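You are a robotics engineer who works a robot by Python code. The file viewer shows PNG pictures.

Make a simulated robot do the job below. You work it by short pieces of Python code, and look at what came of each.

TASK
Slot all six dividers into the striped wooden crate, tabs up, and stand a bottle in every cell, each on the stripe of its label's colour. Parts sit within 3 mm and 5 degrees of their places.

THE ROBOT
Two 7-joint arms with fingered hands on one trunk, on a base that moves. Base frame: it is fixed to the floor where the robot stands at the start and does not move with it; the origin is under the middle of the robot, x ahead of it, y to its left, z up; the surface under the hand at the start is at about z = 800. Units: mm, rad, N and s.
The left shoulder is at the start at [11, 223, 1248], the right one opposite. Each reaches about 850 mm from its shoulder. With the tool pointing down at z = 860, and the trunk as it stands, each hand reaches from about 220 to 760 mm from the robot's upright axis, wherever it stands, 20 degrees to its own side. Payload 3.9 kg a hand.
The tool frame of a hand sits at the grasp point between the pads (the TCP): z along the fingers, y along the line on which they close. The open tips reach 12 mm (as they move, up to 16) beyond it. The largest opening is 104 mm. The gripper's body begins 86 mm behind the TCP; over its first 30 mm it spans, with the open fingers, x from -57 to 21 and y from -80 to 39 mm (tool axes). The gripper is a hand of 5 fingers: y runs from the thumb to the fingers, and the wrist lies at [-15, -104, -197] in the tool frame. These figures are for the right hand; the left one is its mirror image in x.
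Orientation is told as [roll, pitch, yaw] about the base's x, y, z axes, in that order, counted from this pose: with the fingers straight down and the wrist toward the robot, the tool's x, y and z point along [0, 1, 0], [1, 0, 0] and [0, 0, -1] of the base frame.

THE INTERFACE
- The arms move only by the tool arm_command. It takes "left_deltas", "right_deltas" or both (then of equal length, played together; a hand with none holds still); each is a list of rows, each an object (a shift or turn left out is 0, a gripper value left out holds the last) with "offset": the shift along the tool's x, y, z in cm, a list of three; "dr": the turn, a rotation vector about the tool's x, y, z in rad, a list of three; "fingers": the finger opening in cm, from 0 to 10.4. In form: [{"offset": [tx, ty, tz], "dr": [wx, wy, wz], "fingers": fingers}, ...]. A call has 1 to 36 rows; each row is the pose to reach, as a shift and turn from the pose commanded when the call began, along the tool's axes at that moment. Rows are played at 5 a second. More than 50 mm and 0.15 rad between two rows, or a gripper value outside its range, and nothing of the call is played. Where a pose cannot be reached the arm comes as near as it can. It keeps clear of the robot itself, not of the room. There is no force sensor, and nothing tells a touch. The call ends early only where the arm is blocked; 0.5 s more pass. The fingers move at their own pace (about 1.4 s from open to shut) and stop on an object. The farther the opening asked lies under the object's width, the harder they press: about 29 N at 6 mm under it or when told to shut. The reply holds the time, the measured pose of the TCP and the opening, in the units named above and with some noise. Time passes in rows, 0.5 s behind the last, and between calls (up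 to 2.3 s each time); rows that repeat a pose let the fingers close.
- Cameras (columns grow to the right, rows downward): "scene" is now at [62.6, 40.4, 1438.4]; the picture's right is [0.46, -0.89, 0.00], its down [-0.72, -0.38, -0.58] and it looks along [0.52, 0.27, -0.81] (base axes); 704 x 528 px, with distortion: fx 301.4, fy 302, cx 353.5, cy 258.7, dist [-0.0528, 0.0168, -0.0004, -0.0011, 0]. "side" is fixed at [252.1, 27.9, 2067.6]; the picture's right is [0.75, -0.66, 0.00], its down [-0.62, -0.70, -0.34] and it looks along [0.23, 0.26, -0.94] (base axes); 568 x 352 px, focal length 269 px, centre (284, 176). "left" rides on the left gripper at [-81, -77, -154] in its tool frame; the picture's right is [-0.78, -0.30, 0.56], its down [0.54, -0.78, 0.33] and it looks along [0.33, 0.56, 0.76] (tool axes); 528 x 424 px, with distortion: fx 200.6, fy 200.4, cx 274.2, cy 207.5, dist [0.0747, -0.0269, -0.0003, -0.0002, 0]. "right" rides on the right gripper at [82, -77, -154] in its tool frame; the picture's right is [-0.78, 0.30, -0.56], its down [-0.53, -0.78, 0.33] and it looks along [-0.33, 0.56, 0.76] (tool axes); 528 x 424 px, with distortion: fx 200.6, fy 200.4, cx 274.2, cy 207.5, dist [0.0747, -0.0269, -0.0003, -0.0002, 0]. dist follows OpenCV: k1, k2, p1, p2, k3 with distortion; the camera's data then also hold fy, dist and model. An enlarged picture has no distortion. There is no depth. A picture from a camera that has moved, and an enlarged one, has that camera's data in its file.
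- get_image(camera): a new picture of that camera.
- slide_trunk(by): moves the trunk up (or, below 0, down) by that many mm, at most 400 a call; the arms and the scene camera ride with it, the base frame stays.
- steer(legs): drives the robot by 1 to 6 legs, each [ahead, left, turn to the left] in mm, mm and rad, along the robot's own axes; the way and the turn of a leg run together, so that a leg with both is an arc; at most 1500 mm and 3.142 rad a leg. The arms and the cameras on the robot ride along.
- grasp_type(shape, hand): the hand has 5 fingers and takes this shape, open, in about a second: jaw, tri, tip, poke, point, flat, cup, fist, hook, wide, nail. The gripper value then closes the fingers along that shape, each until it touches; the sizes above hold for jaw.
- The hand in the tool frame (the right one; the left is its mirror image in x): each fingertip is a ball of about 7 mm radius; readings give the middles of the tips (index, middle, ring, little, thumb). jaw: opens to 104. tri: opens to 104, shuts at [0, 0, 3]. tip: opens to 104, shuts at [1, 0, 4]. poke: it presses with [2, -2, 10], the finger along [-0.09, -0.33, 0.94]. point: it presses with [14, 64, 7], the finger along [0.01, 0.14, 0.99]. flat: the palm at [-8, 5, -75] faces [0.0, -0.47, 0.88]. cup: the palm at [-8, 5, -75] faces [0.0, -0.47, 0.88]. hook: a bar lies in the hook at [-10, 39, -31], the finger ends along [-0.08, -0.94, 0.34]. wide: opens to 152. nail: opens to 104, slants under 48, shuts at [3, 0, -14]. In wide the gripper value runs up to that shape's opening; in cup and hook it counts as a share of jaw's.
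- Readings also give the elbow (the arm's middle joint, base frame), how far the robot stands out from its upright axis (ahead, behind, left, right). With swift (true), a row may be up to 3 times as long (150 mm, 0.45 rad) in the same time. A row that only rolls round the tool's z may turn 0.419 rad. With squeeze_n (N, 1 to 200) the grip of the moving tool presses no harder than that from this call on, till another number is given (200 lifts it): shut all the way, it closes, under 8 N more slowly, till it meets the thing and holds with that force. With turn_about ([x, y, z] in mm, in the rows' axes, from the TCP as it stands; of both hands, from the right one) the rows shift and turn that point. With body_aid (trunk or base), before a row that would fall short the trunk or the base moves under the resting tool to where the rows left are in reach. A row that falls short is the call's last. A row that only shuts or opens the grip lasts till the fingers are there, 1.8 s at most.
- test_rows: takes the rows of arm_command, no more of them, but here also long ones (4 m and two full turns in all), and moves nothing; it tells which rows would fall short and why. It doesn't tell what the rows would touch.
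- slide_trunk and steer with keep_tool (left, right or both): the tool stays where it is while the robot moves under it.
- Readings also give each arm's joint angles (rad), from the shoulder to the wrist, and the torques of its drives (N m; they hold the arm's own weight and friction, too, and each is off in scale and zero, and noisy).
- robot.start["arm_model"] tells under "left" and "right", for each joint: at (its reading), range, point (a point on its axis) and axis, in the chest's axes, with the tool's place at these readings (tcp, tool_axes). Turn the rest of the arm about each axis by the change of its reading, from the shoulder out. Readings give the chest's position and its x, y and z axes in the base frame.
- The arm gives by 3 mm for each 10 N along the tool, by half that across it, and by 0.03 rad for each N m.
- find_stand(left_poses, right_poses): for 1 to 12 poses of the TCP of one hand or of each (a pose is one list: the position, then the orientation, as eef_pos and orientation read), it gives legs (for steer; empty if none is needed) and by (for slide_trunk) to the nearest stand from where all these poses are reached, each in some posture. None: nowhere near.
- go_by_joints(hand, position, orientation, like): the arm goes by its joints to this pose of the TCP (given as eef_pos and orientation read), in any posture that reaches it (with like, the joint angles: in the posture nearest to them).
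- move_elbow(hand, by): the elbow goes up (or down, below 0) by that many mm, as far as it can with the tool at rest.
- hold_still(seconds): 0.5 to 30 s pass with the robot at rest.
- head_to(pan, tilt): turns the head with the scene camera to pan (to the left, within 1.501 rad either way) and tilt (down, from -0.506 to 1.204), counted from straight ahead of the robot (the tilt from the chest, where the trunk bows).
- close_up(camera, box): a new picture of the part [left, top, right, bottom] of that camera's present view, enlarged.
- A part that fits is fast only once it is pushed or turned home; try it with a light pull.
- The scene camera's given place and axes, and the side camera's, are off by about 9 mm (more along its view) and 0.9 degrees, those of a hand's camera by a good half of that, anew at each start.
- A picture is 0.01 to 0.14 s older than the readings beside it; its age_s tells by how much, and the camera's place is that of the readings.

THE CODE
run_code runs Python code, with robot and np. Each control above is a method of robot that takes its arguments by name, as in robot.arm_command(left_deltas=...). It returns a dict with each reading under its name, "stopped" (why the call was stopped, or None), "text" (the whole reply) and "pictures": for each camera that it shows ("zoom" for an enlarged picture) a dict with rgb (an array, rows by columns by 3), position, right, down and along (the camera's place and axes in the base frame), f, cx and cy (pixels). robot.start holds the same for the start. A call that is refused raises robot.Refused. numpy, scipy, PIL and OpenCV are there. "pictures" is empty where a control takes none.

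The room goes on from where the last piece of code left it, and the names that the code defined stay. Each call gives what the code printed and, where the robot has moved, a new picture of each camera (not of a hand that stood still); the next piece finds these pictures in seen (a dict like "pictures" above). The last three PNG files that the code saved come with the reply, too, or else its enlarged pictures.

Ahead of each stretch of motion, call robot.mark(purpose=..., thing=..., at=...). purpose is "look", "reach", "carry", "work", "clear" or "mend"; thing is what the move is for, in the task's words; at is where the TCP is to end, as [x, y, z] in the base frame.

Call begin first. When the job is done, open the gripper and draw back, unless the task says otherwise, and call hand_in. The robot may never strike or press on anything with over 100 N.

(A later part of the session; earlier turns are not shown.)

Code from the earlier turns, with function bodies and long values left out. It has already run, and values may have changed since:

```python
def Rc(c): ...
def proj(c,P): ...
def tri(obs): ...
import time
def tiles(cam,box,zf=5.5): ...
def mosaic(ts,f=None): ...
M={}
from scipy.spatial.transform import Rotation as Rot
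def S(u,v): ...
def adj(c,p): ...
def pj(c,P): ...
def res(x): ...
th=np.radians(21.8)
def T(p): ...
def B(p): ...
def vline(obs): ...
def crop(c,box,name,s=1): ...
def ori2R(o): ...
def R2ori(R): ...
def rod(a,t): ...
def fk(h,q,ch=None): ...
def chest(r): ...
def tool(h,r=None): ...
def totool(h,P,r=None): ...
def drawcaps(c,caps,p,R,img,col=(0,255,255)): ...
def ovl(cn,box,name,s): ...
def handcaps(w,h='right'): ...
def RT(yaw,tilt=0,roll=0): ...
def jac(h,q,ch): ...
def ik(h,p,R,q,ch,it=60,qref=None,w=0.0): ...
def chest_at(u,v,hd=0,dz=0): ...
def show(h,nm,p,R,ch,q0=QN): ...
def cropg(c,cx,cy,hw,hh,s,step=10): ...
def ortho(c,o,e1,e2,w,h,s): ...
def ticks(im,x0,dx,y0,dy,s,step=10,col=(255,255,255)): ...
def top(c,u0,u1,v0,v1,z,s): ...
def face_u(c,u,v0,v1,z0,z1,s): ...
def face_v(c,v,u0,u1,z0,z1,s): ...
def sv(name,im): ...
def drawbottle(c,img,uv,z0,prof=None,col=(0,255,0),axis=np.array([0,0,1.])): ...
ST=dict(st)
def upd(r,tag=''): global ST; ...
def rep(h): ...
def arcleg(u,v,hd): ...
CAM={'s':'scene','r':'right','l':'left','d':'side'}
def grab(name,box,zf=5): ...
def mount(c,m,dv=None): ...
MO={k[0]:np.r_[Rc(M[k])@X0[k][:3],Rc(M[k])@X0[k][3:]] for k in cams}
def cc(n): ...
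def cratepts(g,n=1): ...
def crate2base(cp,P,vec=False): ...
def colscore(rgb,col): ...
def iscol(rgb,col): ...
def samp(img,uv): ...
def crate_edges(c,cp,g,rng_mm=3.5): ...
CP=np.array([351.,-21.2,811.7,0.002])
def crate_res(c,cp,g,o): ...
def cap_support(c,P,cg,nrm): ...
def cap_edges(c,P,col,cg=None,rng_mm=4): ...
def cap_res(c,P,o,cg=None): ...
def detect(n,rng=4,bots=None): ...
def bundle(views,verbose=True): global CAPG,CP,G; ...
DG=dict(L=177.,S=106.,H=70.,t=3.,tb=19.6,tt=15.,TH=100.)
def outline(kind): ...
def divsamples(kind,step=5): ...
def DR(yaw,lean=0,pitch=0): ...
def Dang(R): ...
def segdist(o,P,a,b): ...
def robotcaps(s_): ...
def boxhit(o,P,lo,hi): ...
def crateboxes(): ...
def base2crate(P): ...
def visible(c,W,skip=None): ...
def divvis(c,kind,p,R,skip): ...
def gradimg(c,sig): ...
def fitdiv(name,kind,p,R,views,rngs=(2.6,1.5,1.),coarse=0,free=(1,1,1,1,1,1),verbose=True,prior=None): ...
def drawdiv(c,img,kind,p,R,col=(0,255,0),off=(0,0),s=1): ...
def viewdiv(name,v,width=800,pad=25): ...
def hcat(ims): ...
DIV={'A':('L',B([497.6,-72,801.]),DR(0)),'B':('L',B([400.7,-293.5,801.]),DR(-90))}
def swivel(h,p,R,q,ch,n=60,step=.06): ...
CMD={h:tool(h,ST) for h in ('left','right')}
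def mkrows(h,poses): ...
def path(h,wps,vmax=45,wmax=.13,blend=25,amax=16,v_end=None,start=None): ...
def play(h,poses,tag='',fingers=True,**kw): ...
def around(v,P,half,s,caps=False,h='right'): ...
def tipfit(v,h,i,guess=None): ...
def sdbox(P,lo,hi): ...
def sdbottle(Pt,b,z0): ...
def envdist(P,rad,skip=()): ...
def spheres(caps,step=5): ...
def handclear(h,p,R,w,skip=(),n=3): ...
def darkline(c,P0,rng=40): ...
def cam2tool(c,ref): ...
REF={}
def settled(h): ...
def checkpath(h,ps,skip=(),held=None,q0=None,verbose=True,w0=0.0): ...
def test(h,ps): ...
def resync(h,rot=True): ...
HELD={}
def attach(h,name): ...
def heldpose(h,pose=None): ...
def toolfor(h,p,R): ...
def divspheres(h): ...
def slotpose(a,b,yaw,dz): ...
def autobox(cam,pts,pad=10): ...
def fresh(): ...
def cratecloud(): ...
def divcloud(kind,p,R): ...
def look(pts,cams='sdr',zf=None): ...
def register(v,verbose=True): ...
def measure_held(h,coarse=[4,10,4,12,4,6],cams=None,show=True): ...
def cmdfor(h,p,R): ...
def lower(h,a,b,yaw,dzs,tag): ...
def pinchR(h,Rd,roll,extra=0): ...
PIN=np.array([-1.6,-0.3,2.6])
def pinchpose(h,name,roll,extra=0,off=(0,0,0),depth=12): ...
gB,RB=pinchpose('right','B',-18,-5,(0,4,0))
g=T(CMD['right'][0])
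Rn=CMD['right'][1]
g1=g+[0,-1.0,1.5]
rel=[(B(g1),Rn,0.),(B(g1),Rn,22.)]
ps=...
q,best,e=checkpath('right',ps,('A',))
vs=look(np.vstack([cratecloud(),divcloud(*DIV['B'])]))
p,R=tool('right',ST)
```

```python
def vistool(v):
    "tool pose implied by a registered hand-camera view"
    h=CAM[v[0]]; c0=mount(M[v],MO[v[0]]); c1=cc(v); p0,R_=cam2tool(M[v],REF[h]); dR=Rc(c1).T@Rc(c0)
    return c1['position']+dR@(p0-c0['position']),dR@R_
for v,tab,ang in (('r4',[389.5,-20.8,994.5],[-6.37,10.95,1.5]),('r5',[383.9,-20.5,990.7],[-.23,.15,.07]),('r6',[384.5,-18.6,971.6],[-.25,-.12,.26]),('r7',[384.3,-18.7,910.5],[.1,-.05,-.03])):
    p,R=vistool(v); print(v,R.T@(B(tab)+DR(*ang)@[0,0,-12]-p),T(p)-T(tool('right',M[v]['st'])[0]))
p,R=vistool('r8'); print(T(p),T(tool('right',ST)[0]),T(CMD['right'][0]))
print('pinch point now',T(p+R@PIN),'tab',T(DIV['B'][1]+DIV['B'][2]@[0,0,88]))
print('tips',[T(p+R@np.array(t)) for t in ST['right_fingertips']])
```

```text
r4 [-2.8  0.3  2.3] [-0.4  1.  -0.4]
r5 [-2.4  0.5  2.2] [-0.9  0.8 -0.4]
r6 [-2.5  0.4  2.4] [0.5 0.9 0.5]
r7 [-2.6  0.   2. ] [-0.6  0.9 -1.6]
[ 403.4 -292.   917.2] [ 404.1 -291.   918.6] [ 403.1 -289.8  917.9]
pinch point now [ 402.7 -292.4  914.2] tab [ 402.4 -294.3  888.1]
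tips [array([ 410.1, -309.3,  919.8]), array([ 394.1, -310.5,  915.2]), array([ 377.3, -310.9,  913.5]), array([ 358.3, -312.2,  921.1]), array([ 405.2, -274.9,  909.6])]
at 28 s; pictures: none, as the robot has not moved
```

```python
PIN=np.array([-2.3,0.1,2.3])
g=T(CMD['right'][0])+[0.3,1.3,-28]
ps=path('right',[(g,RB,None)],vmax=11); play('right',ps,'at',fingers=False)
play('right',[(B(g),RB,0.)]*2,'close'); print(ST['right_fingertips'])
vs=look(divcloud(*DIV['B']),'sdr')
for v in vs: register(v)
fitdiv('B',*DIV['B'],vs,coarse=[2,6,2,7,1.5,3]); attach('right','B')
print('in hand: pinch',HELD['right'][1]+HELD['right'][2]@[0,0,88],np.degrees(Rot.from_matrix(HELD['right'][2]).as_euler('ZXY')).round(2).tolist())
sv('h1',hcat([viewdiv('B',v,620) for v in vs]))
```

```text
["right joints allow a turn about the tool's z of: [2.967, -1.571]"]
at 3 rows; off [ 0.2  0.9 -0.5] [0.24, -0.07, -0.25]
right T [ 403.6 -287.7  889.4] yaw/x/y -86.51 16.92 -15.71 w 19.9 elb [  36. -186. 1045.] q [0.01, 0.91, -0.12, 1.75, -0.05, -1.53, 1.88] t 29.2
["right joints allow a turn about the tool's z of: [2.967, -1.571]"]
close 2 rows; off [-0.   0.8 -0.6] [0.24, -0.07, -0.25]
right T [ 403.4 -287.7  889.3] yaw/x/y -86.51 16.92 -15.71 w 0.2 elb [  36. -185. 1042.] q [0.01, 0.91, -0.12, 1.75, -0.05, -1.53, 1.88] t 31.3
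[[6.5, 7.6, 5.7], [-8.2, 9.2, 4.1], [-27.4, 0.4, 0.9], [-42.9, 2.4, -12.0], [-1.4, -6.2, 3.2]]
s9 62 med 0.15 [0.05, 0.06, 0.08] [-0.01, -0.02, -0.01]
d9 39 med 0.14 [0.0, -0.0, -0.01] [0.0, -0.0, -0.0]
r9 few marks 3
B tab top [ 402.9 -289.   898. ] ang [-89.01, -4.79, 1.81] bottom ends [ 576.8 -294.9  792.8] [ 223. -300.  804.] n [16, 54, 68] med 0.45
in hand: pinch [-1.9  1.5  3.3] [-178.99, -10.4, -160.94]
at 31 s; pictures: scene, right, side, h1.png
```

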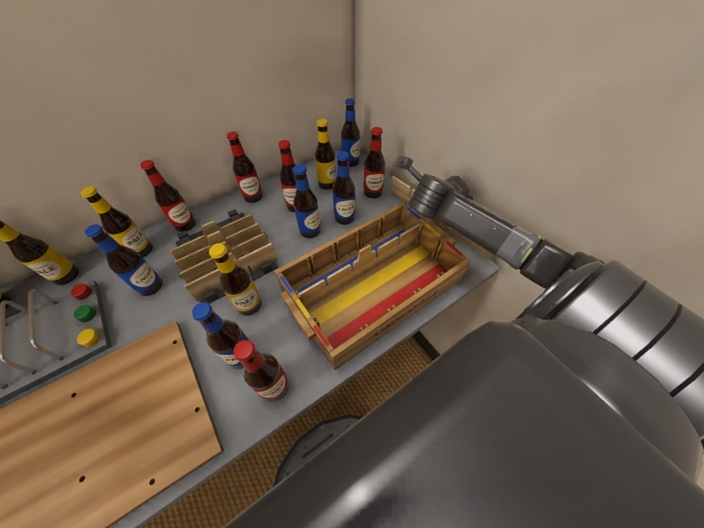

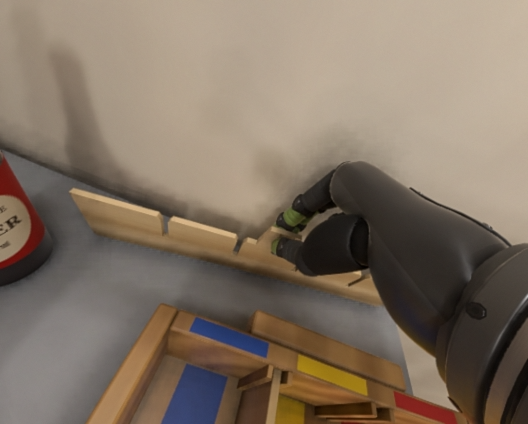

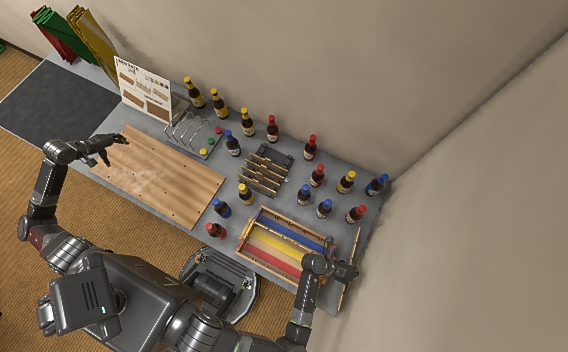

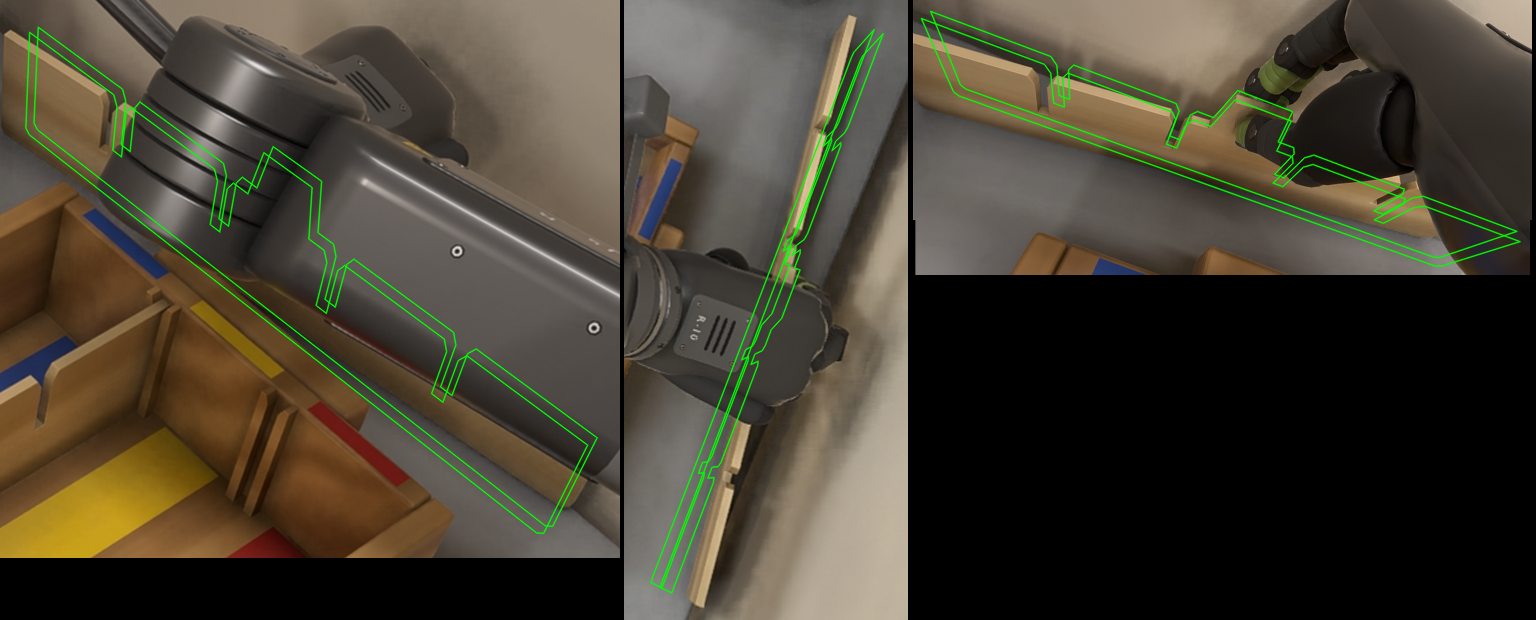

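```python
def guess_from_tips(h,p,R):
    "turn the divider about the pinch so that it lies across the thumb-to-fingers line"
    t=np.array(ST[h+'_fingertips']); e=t[0]-t[1]; e/=np.linalg.norm(e); n=t[4]-t[0]; n-=e*(n@e); n/=np.linalg.norm(n)
    pt,Rt=tool(h,ST); nw=Rt@n; nw*=np.sign(nw@R[:,1]); ax=np.cross(R[:,1],nw); dR=Rot.from_rotvec(ax/np.linalg.norm(ax)*np.arcsin(np.linalg.norm(ax))).as_matrix()
    P=p+R@[0,0,88]; return P-dR@R@[0,0,88],dR@R
p,R=B([402.5,-297,800.]),DR(-83.5,-5.5)
fitdiv('B','L',p,R,vs,coarse=[2,5,2,8,1.,5]); fitdiv('B',*DIV['B'],vs,coarse=[1.5,2,1.5,3,1,1.5]); attach('right','B')
print('in hand: pinch',HELD['right'][1]+HELD['right'][2]@[0,0,88],np.degrees(Rot.from_matrix(HELD['right'][2]).as_euler('ZXY')).round(2).tolist())
print('by tips',Dang(guess_from_tips('right',*DIV['B'][1:])[1]))
sv('h1',hcat([viewdiv('B',v,620) for v in vs]))
```

```text
B tab top [ 402.9 -289.6  895.4] ang [-82.79, -6.26, 0.34] bottom ends [ 579.3 -278.4  794.9] [ 228.  -322.6  797. ] n [18, 114, 143] med 0.23
B tab top [ 402.9 -289.6  895.5] ang [-82.8, -6.2, 0.36] bottom ends [ 579.2 -278.3  795. ] [ 228.  -322.5  797.2] n [18, 113, 149] med 0.23
in hand: pinch [-2.3  1.6  5.9] [174.57, -10.78, -164.17]
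by tips [-83.8  -9.8   0.2]
at 31 s; pictures: h1.png
```

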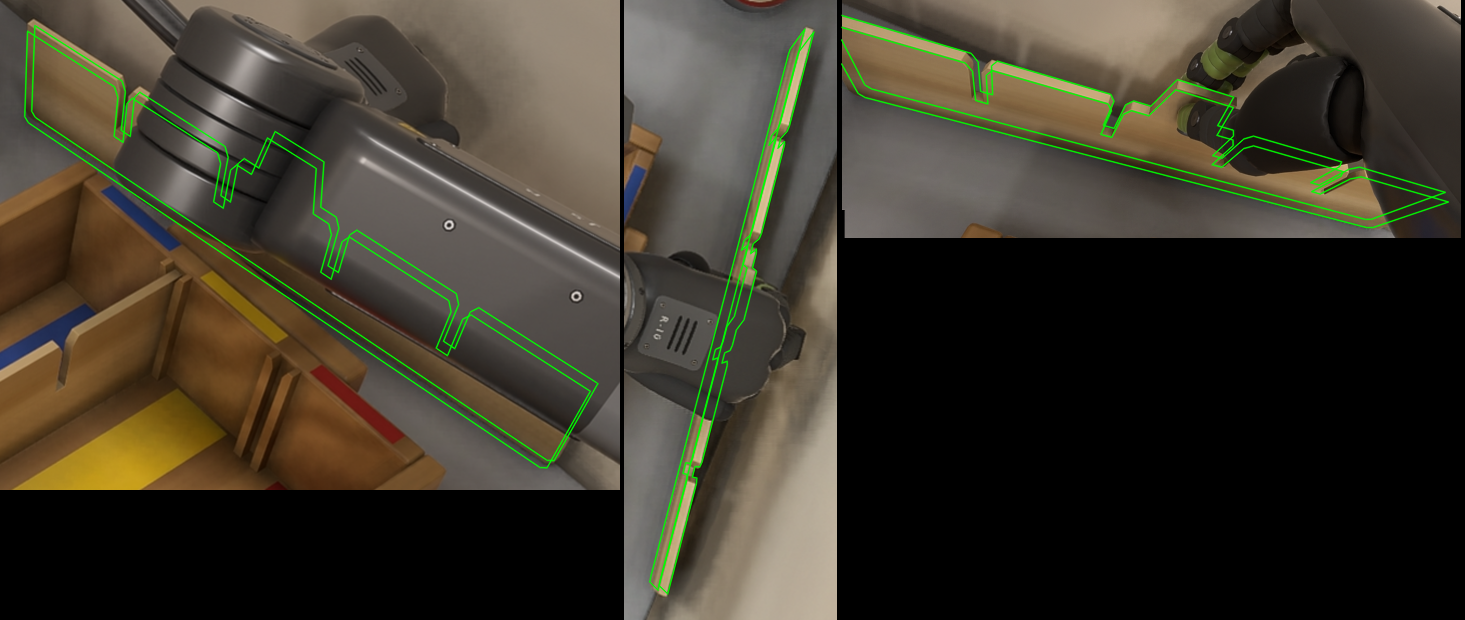

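```python
kind,p,R=DIV['B']; p=p.copy(); p[2]=800.6; DIV['B']=(kind,p,R); attach('right','B')
def armheld(h,ps,held):
    q=np.array(ST[h+'_joint angles']); ch=chest(ST); m=1e9
    for p,R,w in ps:
        q,e=ik(h,p,R,q,ch,25); Pj=fk(h,q,ch)[2]; P2,r2,_=spheres([(Pj[1],Pj[3],60),(Pj[3],Pj[5],48)]); H=p+held[0]@R.T
        m=min(m,(np.linalg.norm(H[:,None]-P2[None],axis=2)-r2[None]-held[1][:,None]).min())
    return round(m,1)
def dwp(h,u,v,z,yaw,lean=0): 
    pt,Rt=toolfor(h,B([u,v,z]),DR(yaw,lean)); return (pt,Rt,0)
g=T(CMD['right'][0])
uN=T(crate2base(CP,[-35.5,0,0]))
wps=[(g+[0,6,40],RB,0),dwp('right',395,-280,912,-84,-3),dwp('right',345,-235,924,-76),dwp('right',318,-60,924,-22),dwp('right',uN[0],uN[1],897,0)]
ps=path('right',wps,vmax=36,wmax=.12,blend=[10,18,30,30]); hs=divspheres('right')
q,best,e=checkpath('right',ps,('B',),hs); print(sorted(best.items(),key=lambda kv:kv[1][0])[4:8],armheld('right',ps,hs),q.round(2).tolist()); test('right',ps)
```

```text
18 rows; ik err 65.8 limit margins [0.39, 1.32, 1.99, 0.0, 2.11, 0.18, 1.14] end elbow [ -97. -208. 1107.] [('wallR', 12.9, 'm1', [403.0, -286.0, 905.0]), ('held-crate', 13.0, '', [310.0, -19.0, 987.0]), ('held-wallR', 13.2, '', [403.0, -286.0, 905.0]), ('held-A', 13.4, '', [324.0, -110.0, 1014.0])]
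[('held-R3', (22.2, '', [403.0, -282.0, 935.0])), ('crate', (52.3, 't2', [403.0, -286.0, 905.0])), ('held-B3', (55.3, '', [339.0, -196.0, 1014.0])), ('A', (66.5, 't2', [403.0, -286.0, 905.0]))] 133.7 [-0.76, 0.97, 0.56, 2.51, 0.76, -0.96, 0.83]
test: right hand would fall short: row 12, 13, 14, 15, 16, 17, 18 (row 12: joint 4 at its end (1 is at the shoulder); short by 24.0 mm and 0.122 rad; the last pose is in reach with the trunk moved by -250.0 mm; with body_aid the robot looks for a place from which the rows are in reach)
at 31 s; pictures: scene, side
```

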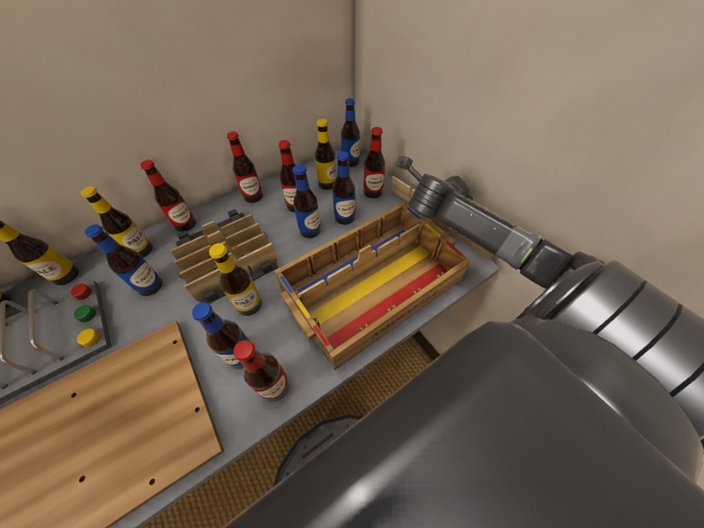

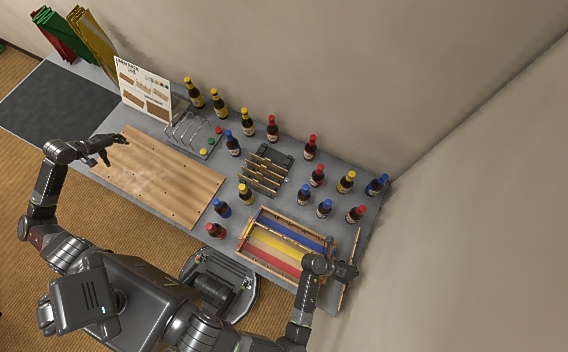

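```python
robot.mark(purpose='carry',thing='second long divider',at=B([312,-19,902.]).round().tolist())
wps=[(g+[0,6,40],RB,0),dwp('right',396,-277,922,-84,-3)]
ps=path('right',wps,vmax=34,wmax=.12,blend=15); q,best,e=checkpath('right',ps,('B',),hs)
play('right',ps,'liftB',fingers=False); print(ST['right_fingertips'])
DIV['B']=('L',*guess_from_tips('right',*heldpose('right'))); attach('right','B')
vs=measure_held('right',[3,4,4,8,3,6])
```

```text
5 rows; ik err 0.0 limit margins [1.16, 1.33, 2.46, 0.52, 2.7, 0.16, 1.14] end elbow [  52. -212. 1079.] [('wallR', 13.0, 'm1', [403.0, -286.0, 905.0]), ('held-wallR', 13.2, '', [403.0, -286.0, 905.0]), ('held-R3', 22.1, '', [403.0, -282.0, 935.0]), ('crate', 52.5, 't2', [403.0, -286.0, 905.0])]
["right joints allow a turn about the tool's z of: [1.047, -4.712]"]
liftB 5 rows; off [-1.  -1.2  1.3] [-0.02, -0.05, 0.01]
right T [ 395.  -270.5 1012.6] yaw/x/y -88.65 17.09 -12.36 w 0.2 elb [  51. -211. 1084.] q [0.1, 1.03, 0.03, 1.98, 0.18, -1.83, 1.75] t 32.7
[[6.5, 7.6, 5.7], [-9.0, 8.2, 4.2], [-27.4, 0.4, 0.9], [-42.9, 2.4, -12.0], [-0.1, -3.9, 2.5]]
s10 167 med 0.09 [-0.22, 0.05, -0.26] [-0.01, -0.0, -0.01]
d10 145 med 0.12 [-0.01, -0.01, -0.03] [0.0, -0.0, -0.0]
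r10 59 med 0.09 [1.56, -1.01, 1.89] [0.13, 0.13, -0.05]
B tab top [ 394.3 -272.2 1023.5] ang [-85.85, -2.54, 0.47] bottom ends [ 570.3 -263.9  922.1] [ 217.3 -289.5  925. ] n [135, 167, 173] med 0.21
in hand: pinch [-1.1  2.   1.3] rel rot [176.52, -10.73, -163.2]
at 33 s; pictures: scene, right, side, h1.png
```

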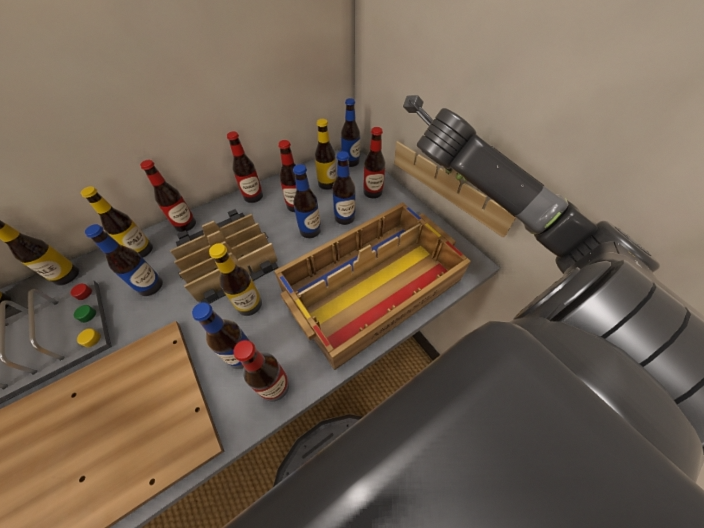

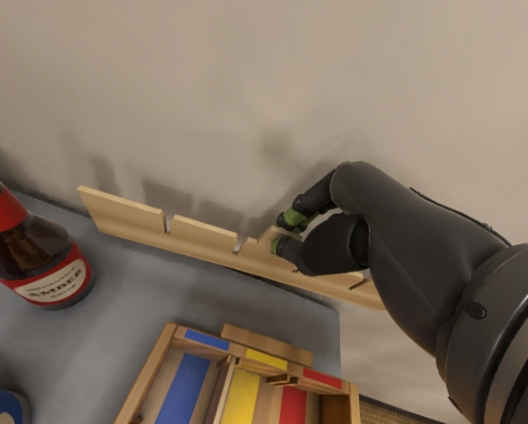

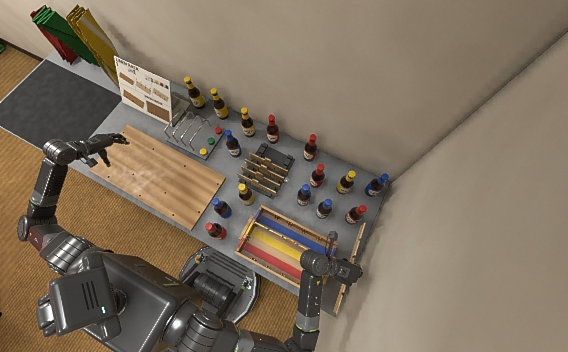

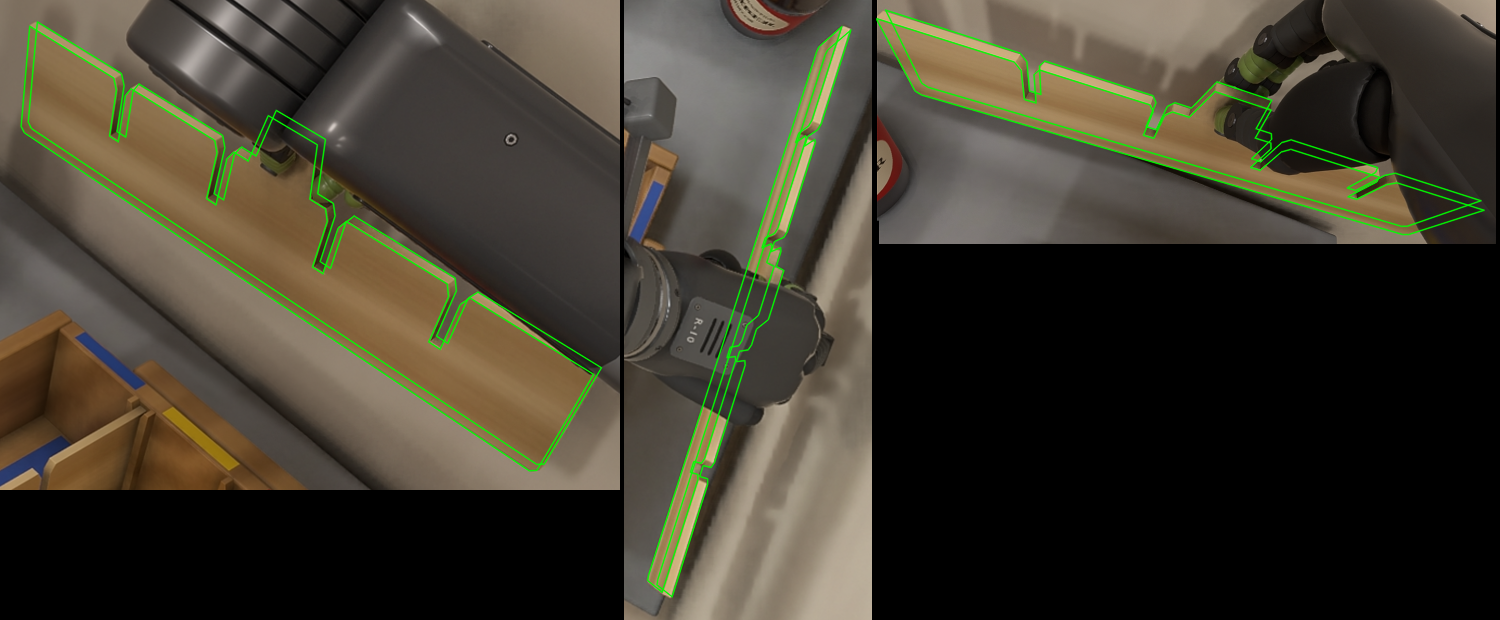

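```python
def steer(leg,tag='steer'):
    off={h:(CMD[h][0]-tool(h,ST)[0]) for h in CMD}
    r=upd(robot.steer(legs=[leg]),tag)
    for h in CMD: p,R=tool(h,ST); CMD[h]=(p+(off[h] if np.linalg.norm(off[h])<3 else 0),R)
    print('stand',T(np.r_[ST['robot x, y, heading'][:2],0])[:2],np.degrees(ST['robot x, y, heading'][2]-th).round(2)); rep('right'); rep('left'); return r
steer([-45.,25.,0.])
wps=[dwp('right',325,-110,923,-42),dwp('right',uN[0]+2,uN[1]-12,918,-4),dwp('right',uN[0],uN[1],892,0)]
ps=path('right',wps,vmax=36,wmax=.12,blend=[40,12]); hs=divspheres('right')
q,best,e=checkpath('right',ps,('B',),hs); print(armheld('right',ps,hs))
r=robot.test_rows(right_deltas=mkrows('right',ps)); print(r['text'][:300])
if min(v[0] for v in best.values())>4 and e<1 and 'every row' in r['text']:
    play('right',ps,'carryB',fingers=False); print(ST['right_fingertips'])
    vs=measure_held('right',[3,4,3,6,3,4])
    print('target',T(crate2base(CP,[-35.5,177,0])),T(crate2base(CP,[-35.5,-177,0])))
```

```text
stand [-43.2 318.2] 0.03
right T [ 352.3 -244.1 1012.6] yaw/x/y -88.43 17.10 -12.30 w 0.2 elb [   6. -186. 1084.] q [0.1, 1.03, 0.03, 1.98, 0.18, -1.83, 1.75] t 34.3
left T [ 313.   805.8 1050.8] yaw/x/y 0.03 -0.06 -0.06 w 103.7 elb [ -55.  838. 1099.] q [-0.26, 1.06, 0.69, 2.02, 1.17, -1.46, 0.1] t 34.3
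15 rows; ik err 0.0 limit margins [0.52, 1.42, 2.0, 0.11, 1.98, 0.19, 1.26] end elbow [-106. -198. 1120.] [('held-crate', 8.3, '', [311.0, -19.0, 981.0]), ('held-A', 11.5, '', [322.0, -95.0, 1011.0]), ('held-B3', 50.2, '', [341.0, -187.0, 1012.0]), ('wallR', 61.6, 'm1', [352.0, -234.0, 1011.0])]
129.2
every row is in reach
right fingertips at the last pose, as now bent (base frame): [[302.0, 106.0, 980.0], [305.0, 88.0, 976.0], [303.0, 72.0, 972.0], [309.0, 53.0, 980.0], [289.0, 98.0, 978.0]]
["right joints allow a turn about the tool's z of: [2.094, -3.665]"]
carryB 15 rows; off [-1.8 -2.8  0.6] [-0.25, -0.15, -0.03]
right T [309.4 -21.4 981.8] yaw/x/y -3.57 17.18 -9.84 w 0.2 elb [-107. -195. 1118.] q [-0.64, 1.06, 0.5, 2.33, 0.9, -0.87, 0.72] t 37.8
[[6.3, 8.3, 5.8], [-10.1, 8.8, 4.2], [-27.4, 0.4, 0.9], [-42.9, 2.4, -12.0], [0.2, -5.1, 2.7]]
s11 116 med 0.07 [-0.23, 0.2, -0.23] [-0.0, -0.01, -0.01]
d11 176 med 0.14 [-0.01, -0.0, -0.01] [0.0, -0.0, 0.0]
r11 116 med 0.08 [0.12, -1.31, -0.4] [0.07, 0.0, 0.01]
B tab top [311.2 -20.  993.1] ang [-2.9, -4.81, 0.72] bottom ends [328.6 155.1 891.2] [ 310.3 -198.4  895.7] n [81, 30, 106] med 0.40
in hand: pinch [1.1 2.5 1.5] rel rot [177.94, -5.44, -162.4]
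target [313.4 157.5 810.6] [ 313.2 -196.5  810.6]
at 38 s; pictures: scene, right, left, side, h1.png
```

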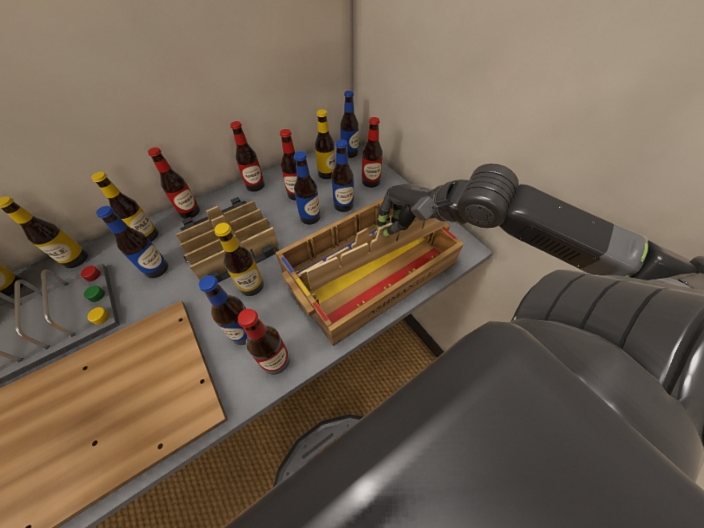

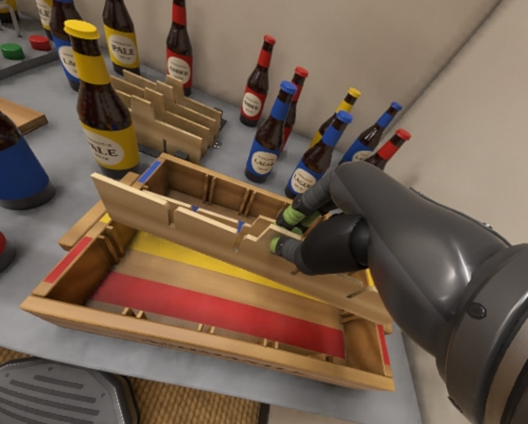

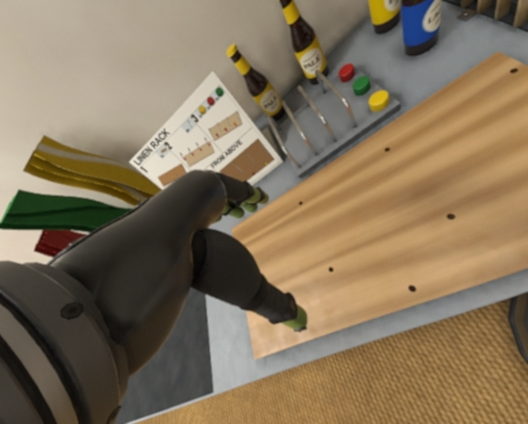

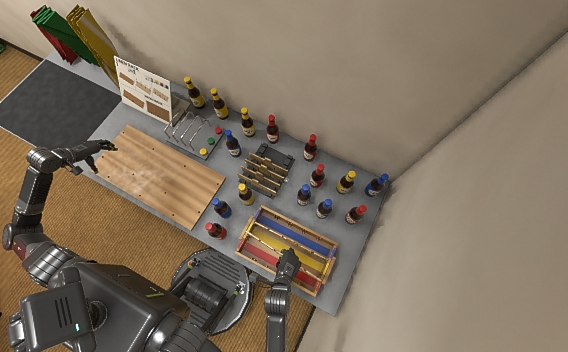

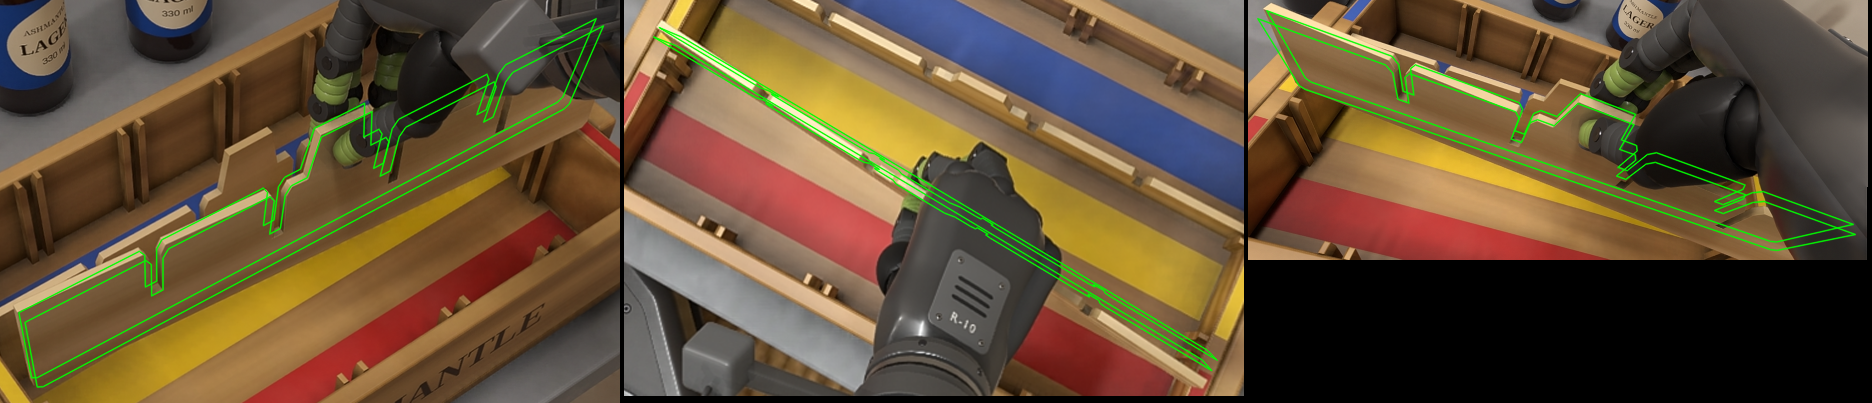

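```python
def globalfit(name,kind,p,R,views,yaws=np.arange(-12,12.1,.5),leans=np.arange(-10,10.1,1.),pitches=(-2,-1,0,1,2)):
    cs=[cc(v) for v in views]; piv=np.array([0,0,88.]); P0=p+R@piv
    GC=[]
    for c in cs:
        k_=c['f']/np.linalg.norm(p-c['position']); gx,gy=gradimg(c,max(1.,1.2*k_)); GC.append((gx*k_,gy*k_))
    As=[divvis(c,kind,p,R,name)[::2] for c in cs]; res=[]
    def score(p2,R2):
        s=0
        for c,A,(gx,gy) in zip(cs,As,GC):
            if len(A)<3: continue
            W=p2+A[:,:3]@R2.T; uv=pj(c,W); t=pj(c,W+A[:,3:6]@R2.T)-uv; t/=np.linalg.norm(t,axis=1)[:,None]+1e-9
            a,b=samp(gx,uv),samp(gy,uv); gn=np.linalg.norm(-a*t[:,1:]+b*t[:,:1],axis=1); gt=np.linalg.norm(a*t[:,:1]+b*t[:,1:],axis=1)
            s+=np.clip(gn-2*gt,0,.15).sum()
        return s
    for y in yaws:
        for l in leans:
            for pi in pitches:
                R2=R@Rot.from_euler('ZXY',np.radians([y,l,pi])).as_matrix(); res.append((score(P0-R2@piv,R2),y,l,pi))
    res.sort(reverse=True); cand=[]
    for r_ in res:
        if all(abs(r_[1]-c[1])>1.2 or abs(r_[2]-c[2])>2.5 or abs(r_[3]-c[3])>1.5 for c in cand): cand.append(r_)
        if len(cand)==5: break
    from scipy.optimize import minimize
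    out=[]
    for _,y,l,pi in cand:
        def mk(x): R2=R@Rot.from_euler('ZXY',np.radians([y+x[3]*.3,l+x[4],pi+x[5]*.4])).as_matrix(); return P0+R@x[:3]-R2@piv,R2
        so=minimize(lambda x:-score(*mk(x)),np.zeros(6),method='Nelder-Mead',options=dict(initial_simplex=np.vstack([np.zeros(6),1.5*np.eye(6)]),maxfev=400,xatol=.1,fatol=.02)); out.append((-so.fun,mk(so.x)))
    out.sort(key=lambda o:-o[0]); print('scores',[round(o[0],1) for o in out])
    return fitdiv(name,kind,*out[0][1],views,rngs=(2,1.3,1.))
def measure_held(h,wide=True,cams=None,show=True,w=520):
    n=HELD[h][0]; kind=DIV[n][0]; DIV[n]=(kind,*heldpose(h))
    vs=look(np.vstack([cratecloud(),divcloud(*DIV[n])]),cams or 'sd'+h[0])
    for v in vs: register(v,False)
    if wide: globalfit(n,*DIV[n],vs)
    else: globalfit(n,*DIV[n],vs,np.arange(-3,3.1,.5),np.arange(-4,4.1,1.),(-1,0,1))
    attach(h,n)
    print('in hand: pinch',HELD[h][1]+HELD[h][2]@[0,0,88],'rel rot',np.degrees(Rot.from_matrix(HELD[h][2]).as_euler('ZXY')).round(2).tolist())
    if show: sv('h1',hcat([viewdiv(n,v,w) for v in vs]))
    return vs
t=time.time(); globalfit('B',*DIV['B'],vs); attach('right','B'); print(time.time()-t)
print('in hand: pinch',HELD['right'][1]+HELD['right'][2]@[0,0,88],np.degrees(Rot.from_matrix(HELD['right'][2]).as_euler('ZXY')).round(2).tolist())
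sv('h1',hcat([viewdiv('B',v,520) for v in vs]))
```

```text
scores [np.float64(26.0), np.float64(26.0), np.float64(25.9), np.float64(25.9), np.float64(24.3)]
B tab top [310.1 -19.5 994. ] ang [-5.55, -0.53, 0.25] bottom ends [328.1 156.1 893.2] [ 293.9 -196.2  894.7] n [197, 46, 181] med 0.21
4.780187606811523
in hand: pinch [1.8 0.7 0.5] [-178.24, -8.74, -162.28]
at 38 s; pictures: h1.png
```

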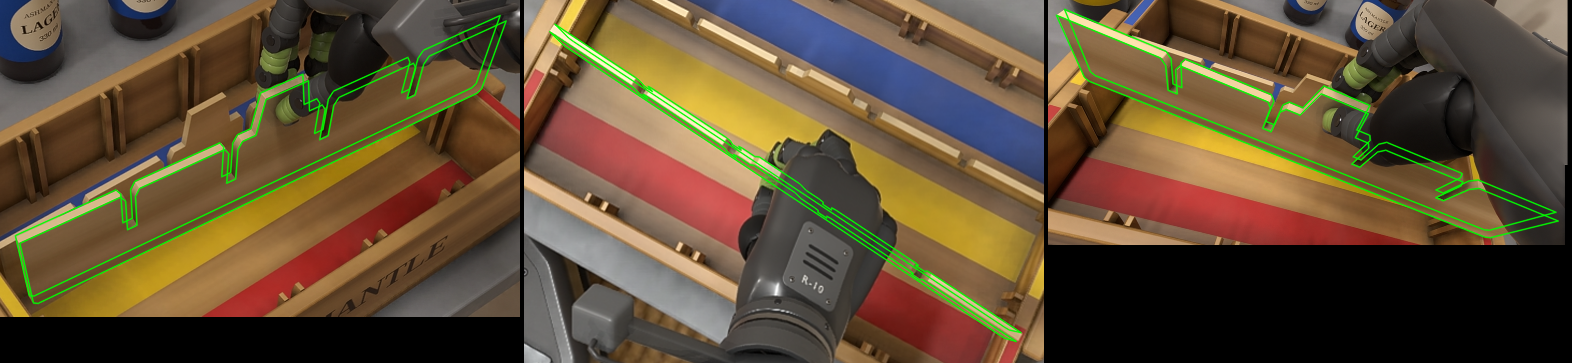

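```python
pt,Rt=cmdfor('right',*slotpose(-35.5,0,0,79))
ps=path('right',[(pt,Rt,0)],vmax=8,wmax=.03,amax=5); q,best,e=checkpath('right',ps,('B',),divspheres('right'))
if min(v[0] for v in best.values())>2 and e<1: play('right',ps,'square',fingers=False); print(ST['right_fingertips'])
vs=measure_held('right')
print('target',T(crate2base(CP,[-35.5,177,0])),T(crate2base(CP,[-35.5,-177,0])))
```

```text
5 rows; ik err 0.0 limit margins [0.51, 1.44, 2.09, 0.19, 1.84, 1.15, 2.28] end elbow [ -99. -205. 1132.] [('held-crate', 5.3, '', [314.0, -19.0, 977.0]), ('held-A', 53.7, '', [312.0, -19.0, 981.0]), ('wallR', 73.7, 'arm', [314.0, -19.0, 977.0]), ('A', 76.0, 'r3', [314.0, -19.0, 977.0])]
["right joints allow a turn about the tool's z of: [2.269, -3.665]"]
square 5 rows; off [-1.5 -3.4 -0.6] [-0.08, -0.07, -0.45]
right T [312.9 -22.1 976.3] yaw/x/y 1.34 17.60 -9.20 w 0.2 elb [-103. -201. 1129.] q [-0.66, 1.11, 0.5, 2.27, 1.03, -0.8, 0.58] t 39.1
[[6.3, 8.3, 5.8], [-12.0, 8.2, 4.0], [-27.4, 0.4, 0.9], [-42.9, 2.4, -12.0], [0.2, -5.1, 2.7]]
scores [np.float64(31.6), np.float64(31.6), np.float64(31.6), np.float64(31.2), np.float64(21.6)]
B tab top [312.8 -20.8 988. ] ang [-0.13, 0.02, -0.44] bottom ends [313.2 157.  889.4] [ 312.4 -197.   886.6] n [207, 121, 186] med 0.20
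in hand: pinch [ 1.2 -0.1  0.7] rel rot [-178.57, -8.77, -162.61]
target [313.4 157.5 810.6] [ 313.2 -196.5  810.6]
at 39 s; pictures: scene, right, side, h1.png
```

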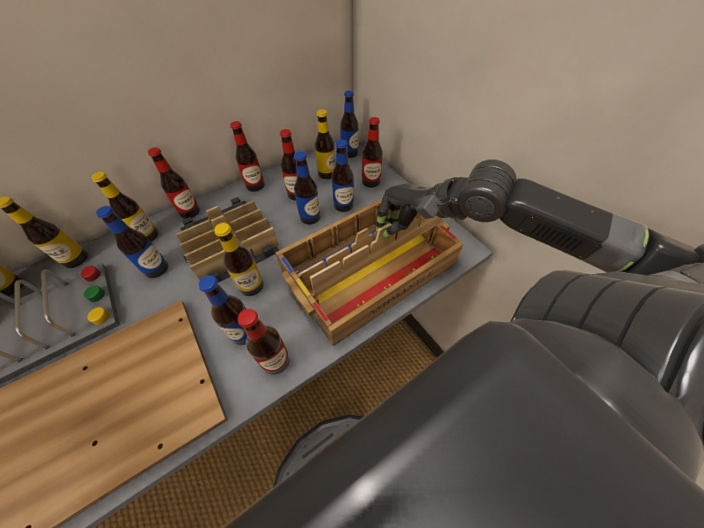

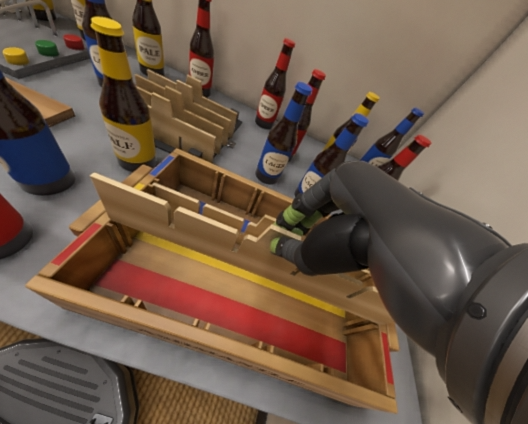

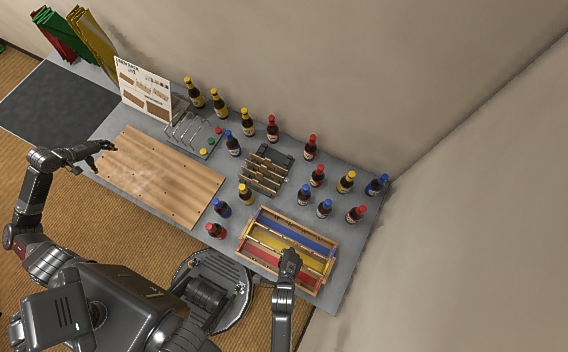

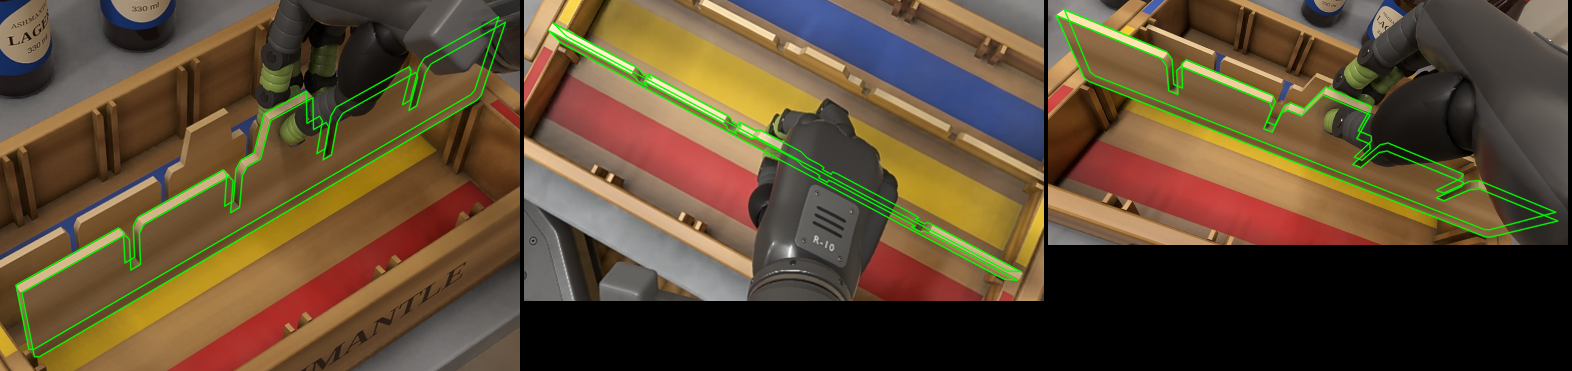

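```python
def slot_err(name,a,b,yaw):
    kind,p,R=DIV[name]; pt,Rt=slotpose(a,b,yaw,0); L=DG[kind]
    e=[Rt.T@(p+R@[s*L,0,0]-pt)-[s*L,0,0] for s in (1,-1)]; lean=np.degrees(np.arcsin((Rt.T@R)[1,2]))
    print('  slot error (along, across, up):',e[0],e[1],'lean %.2f'%lean); return np.array(e),lean
lower('right',-35.5,0,0,[77,74,70,65,60],'enter')
vs=measure_held('right',False); e,ln=slot_err('B',-35.5,0,0)
if np.abs(e[:,1]).max()<1.5 and np.abs(e[:,2]-60).max()<3 and abs(ln)<2:
    lower('right',-35.5,0,0,[54,43,31,19,9,3,0,-1],'seat')
    vs=measure_held('right',False); e,ln=slot_err('B',-35.5,0,0)
```

```text
["right joints allow a turn about the tool's z of: [2.269, -0.349]"]
enter 5 rows; off [-2.9 -2.  -0.2] [0.02, 0.12, -0.08]
right T [311.9 -19.5 959.3] yaw/x/y 1.75 17.27 -9.00 w 0.2 elb [-105. -203. 1123.] q [-0.65, 1.1, 0.43, 2.25, 0.99, -0.76, 0.58] t 41.4
[[7.3, 7.5, 5.0], [-9.9, 8.0, 3.4], [-27.4, 0.4, 0.9], [-42.9, 2.4, -12.0], [0.2, -6.2, 2.3]] [3.3, 7.77, 5.63, 3.13, -0.14, 1.0, -0.14]
scores [np.float64(30.2), np.float64(27.9), np.float64(27.7), np.float64(27.4), np.float64(24.2)]
B tab top [312.3 -19.3 970.5] ang [0.72, -0.84, -4.26] bottom ends [311.2 164.6 883.9] [ 316.  -188.4  857.7] n [200, 52, 143] med 0.22
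in hand: pinch [0.8 0.4 1.1] rel rot [-179.26, -7.89, -166.87]
  slot error (along, across, up): [ 7.2  2.1 73.3] [ 8.2 -2.9 47.1] lean 0.78
at 41 s; pictures: scene, right, side, h1.png
```

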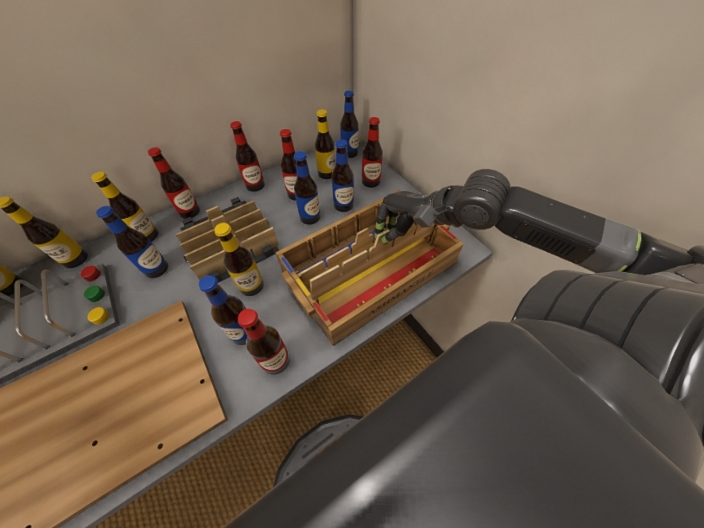

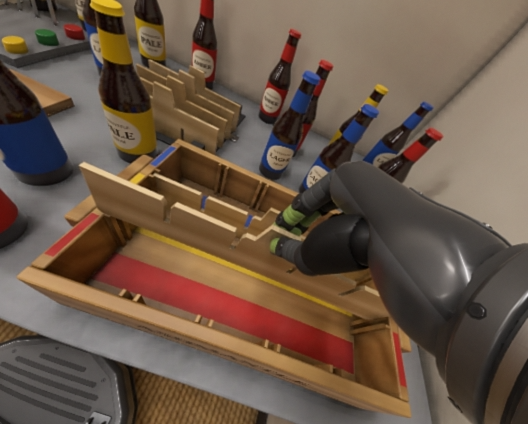

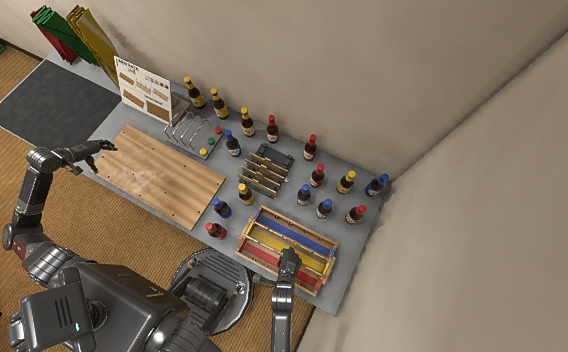

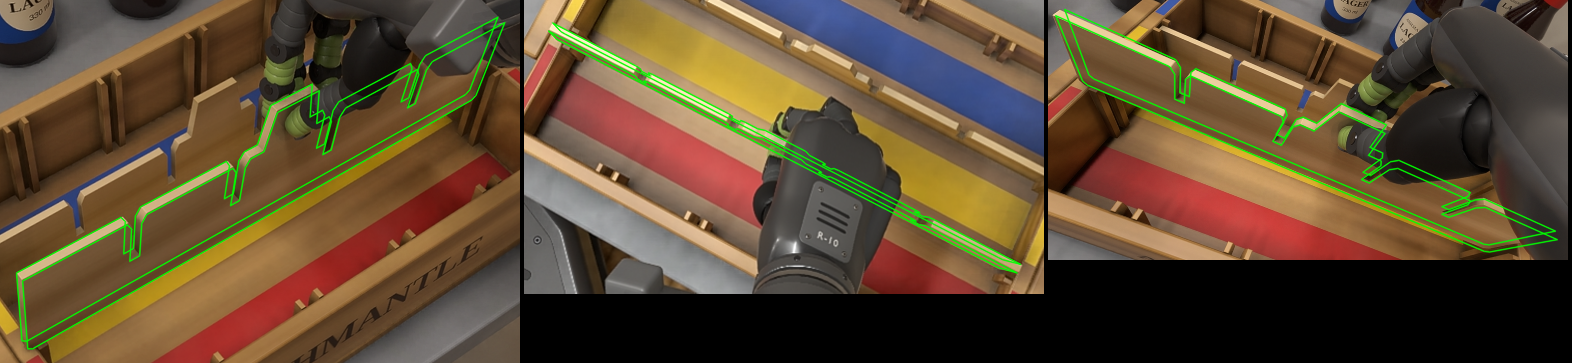

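```python
robot.mark(purpose='mend',thing='second long divider',at=B([312,-19,902.]).round().tolist())
g=T(CMD['right'][0]); pt,Rt=cmdfor('right',*slotpose(-35.5,0,0,94)); pt2,_=cmdfor('right',*slotpose(-35.5,0,0,81))
ps=path('right',[(g+[0,0,29],CMD['right'][1],0),(pt,Rt,0)],vmax=14,wmax=.035,amax=8,blend=4)+[(B(pt+(pt2-pt)*f),Rt,0) for f in (.4,.8,1)]
q,best,e=checkpath('right',ps[2:],('B',),divspheres('right'))
if e<1: play('right',ps,'relift',fingers=False); print(ST['right_fingertips'])
vs=measure_held('right'); e,ln=slot_err('B',-35.5,0,0)
```

```text
7 rows; ik err 0.0 limit margins [0.51, 1.39, 2.06, 0.19, 1.83, 1.11, 2.31] end elbow [ -86. -211. 1140.] [('held-crate', 7.4, '', [316.0, -19.0, 981.0]), ('held-A', 60.1, '', [315.0, -18.0, 988.0]), ('wallR', 67.0, 'arm', [316.0, -19.0, 994.0]), ('A', 79.5, 'm3', [316.0, -19.0, 981.0])]
["right joints allow a turn about the tool's z of: [2.094, -1.222]"]
relift 9 rows; off [-3.1 -0.7 -0.4] [-0.07, 0.18, 0.11]
right T [312.5 -19.2 980.2] yaw/x/y 0.91 12.94 -8.00 w 0.2 elb [ -89. -209. 1141.] q [-0.64, 1.17, 0.48, 2.31, 0.94, -0.86, 0.68] t 43.4
[[5.8, 6.3, 5.2], [-14.0, 7.0, 3.1], [-27.4, 0.4, 0.9], [-42.9, 2.4, -12.0], [-0.8, -7.1, 2.3]]
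scores [np.float64(31.1), np.float64(30.8), np.float64(29.5), np.float64(25.3), np.float64(24.7)]
B tab top [312.1 -20.8 990.6] ang [2.1, -3.93, 3.05] bottom ends [313.3 150.8 881.5] [ 325.  -202.5  900.3] n [189, 47, 182] med 0.19
in hand: pinch [-2.5  0.3  1.1] rel rot [177.96, -4.42, -164.27]
  slot error (along, across, up): [-6.7  0.  70.9] [ -6.  -11.8  89.7] lean 4.04
at 43 s; pictures: scene, right, side, h1.png
```

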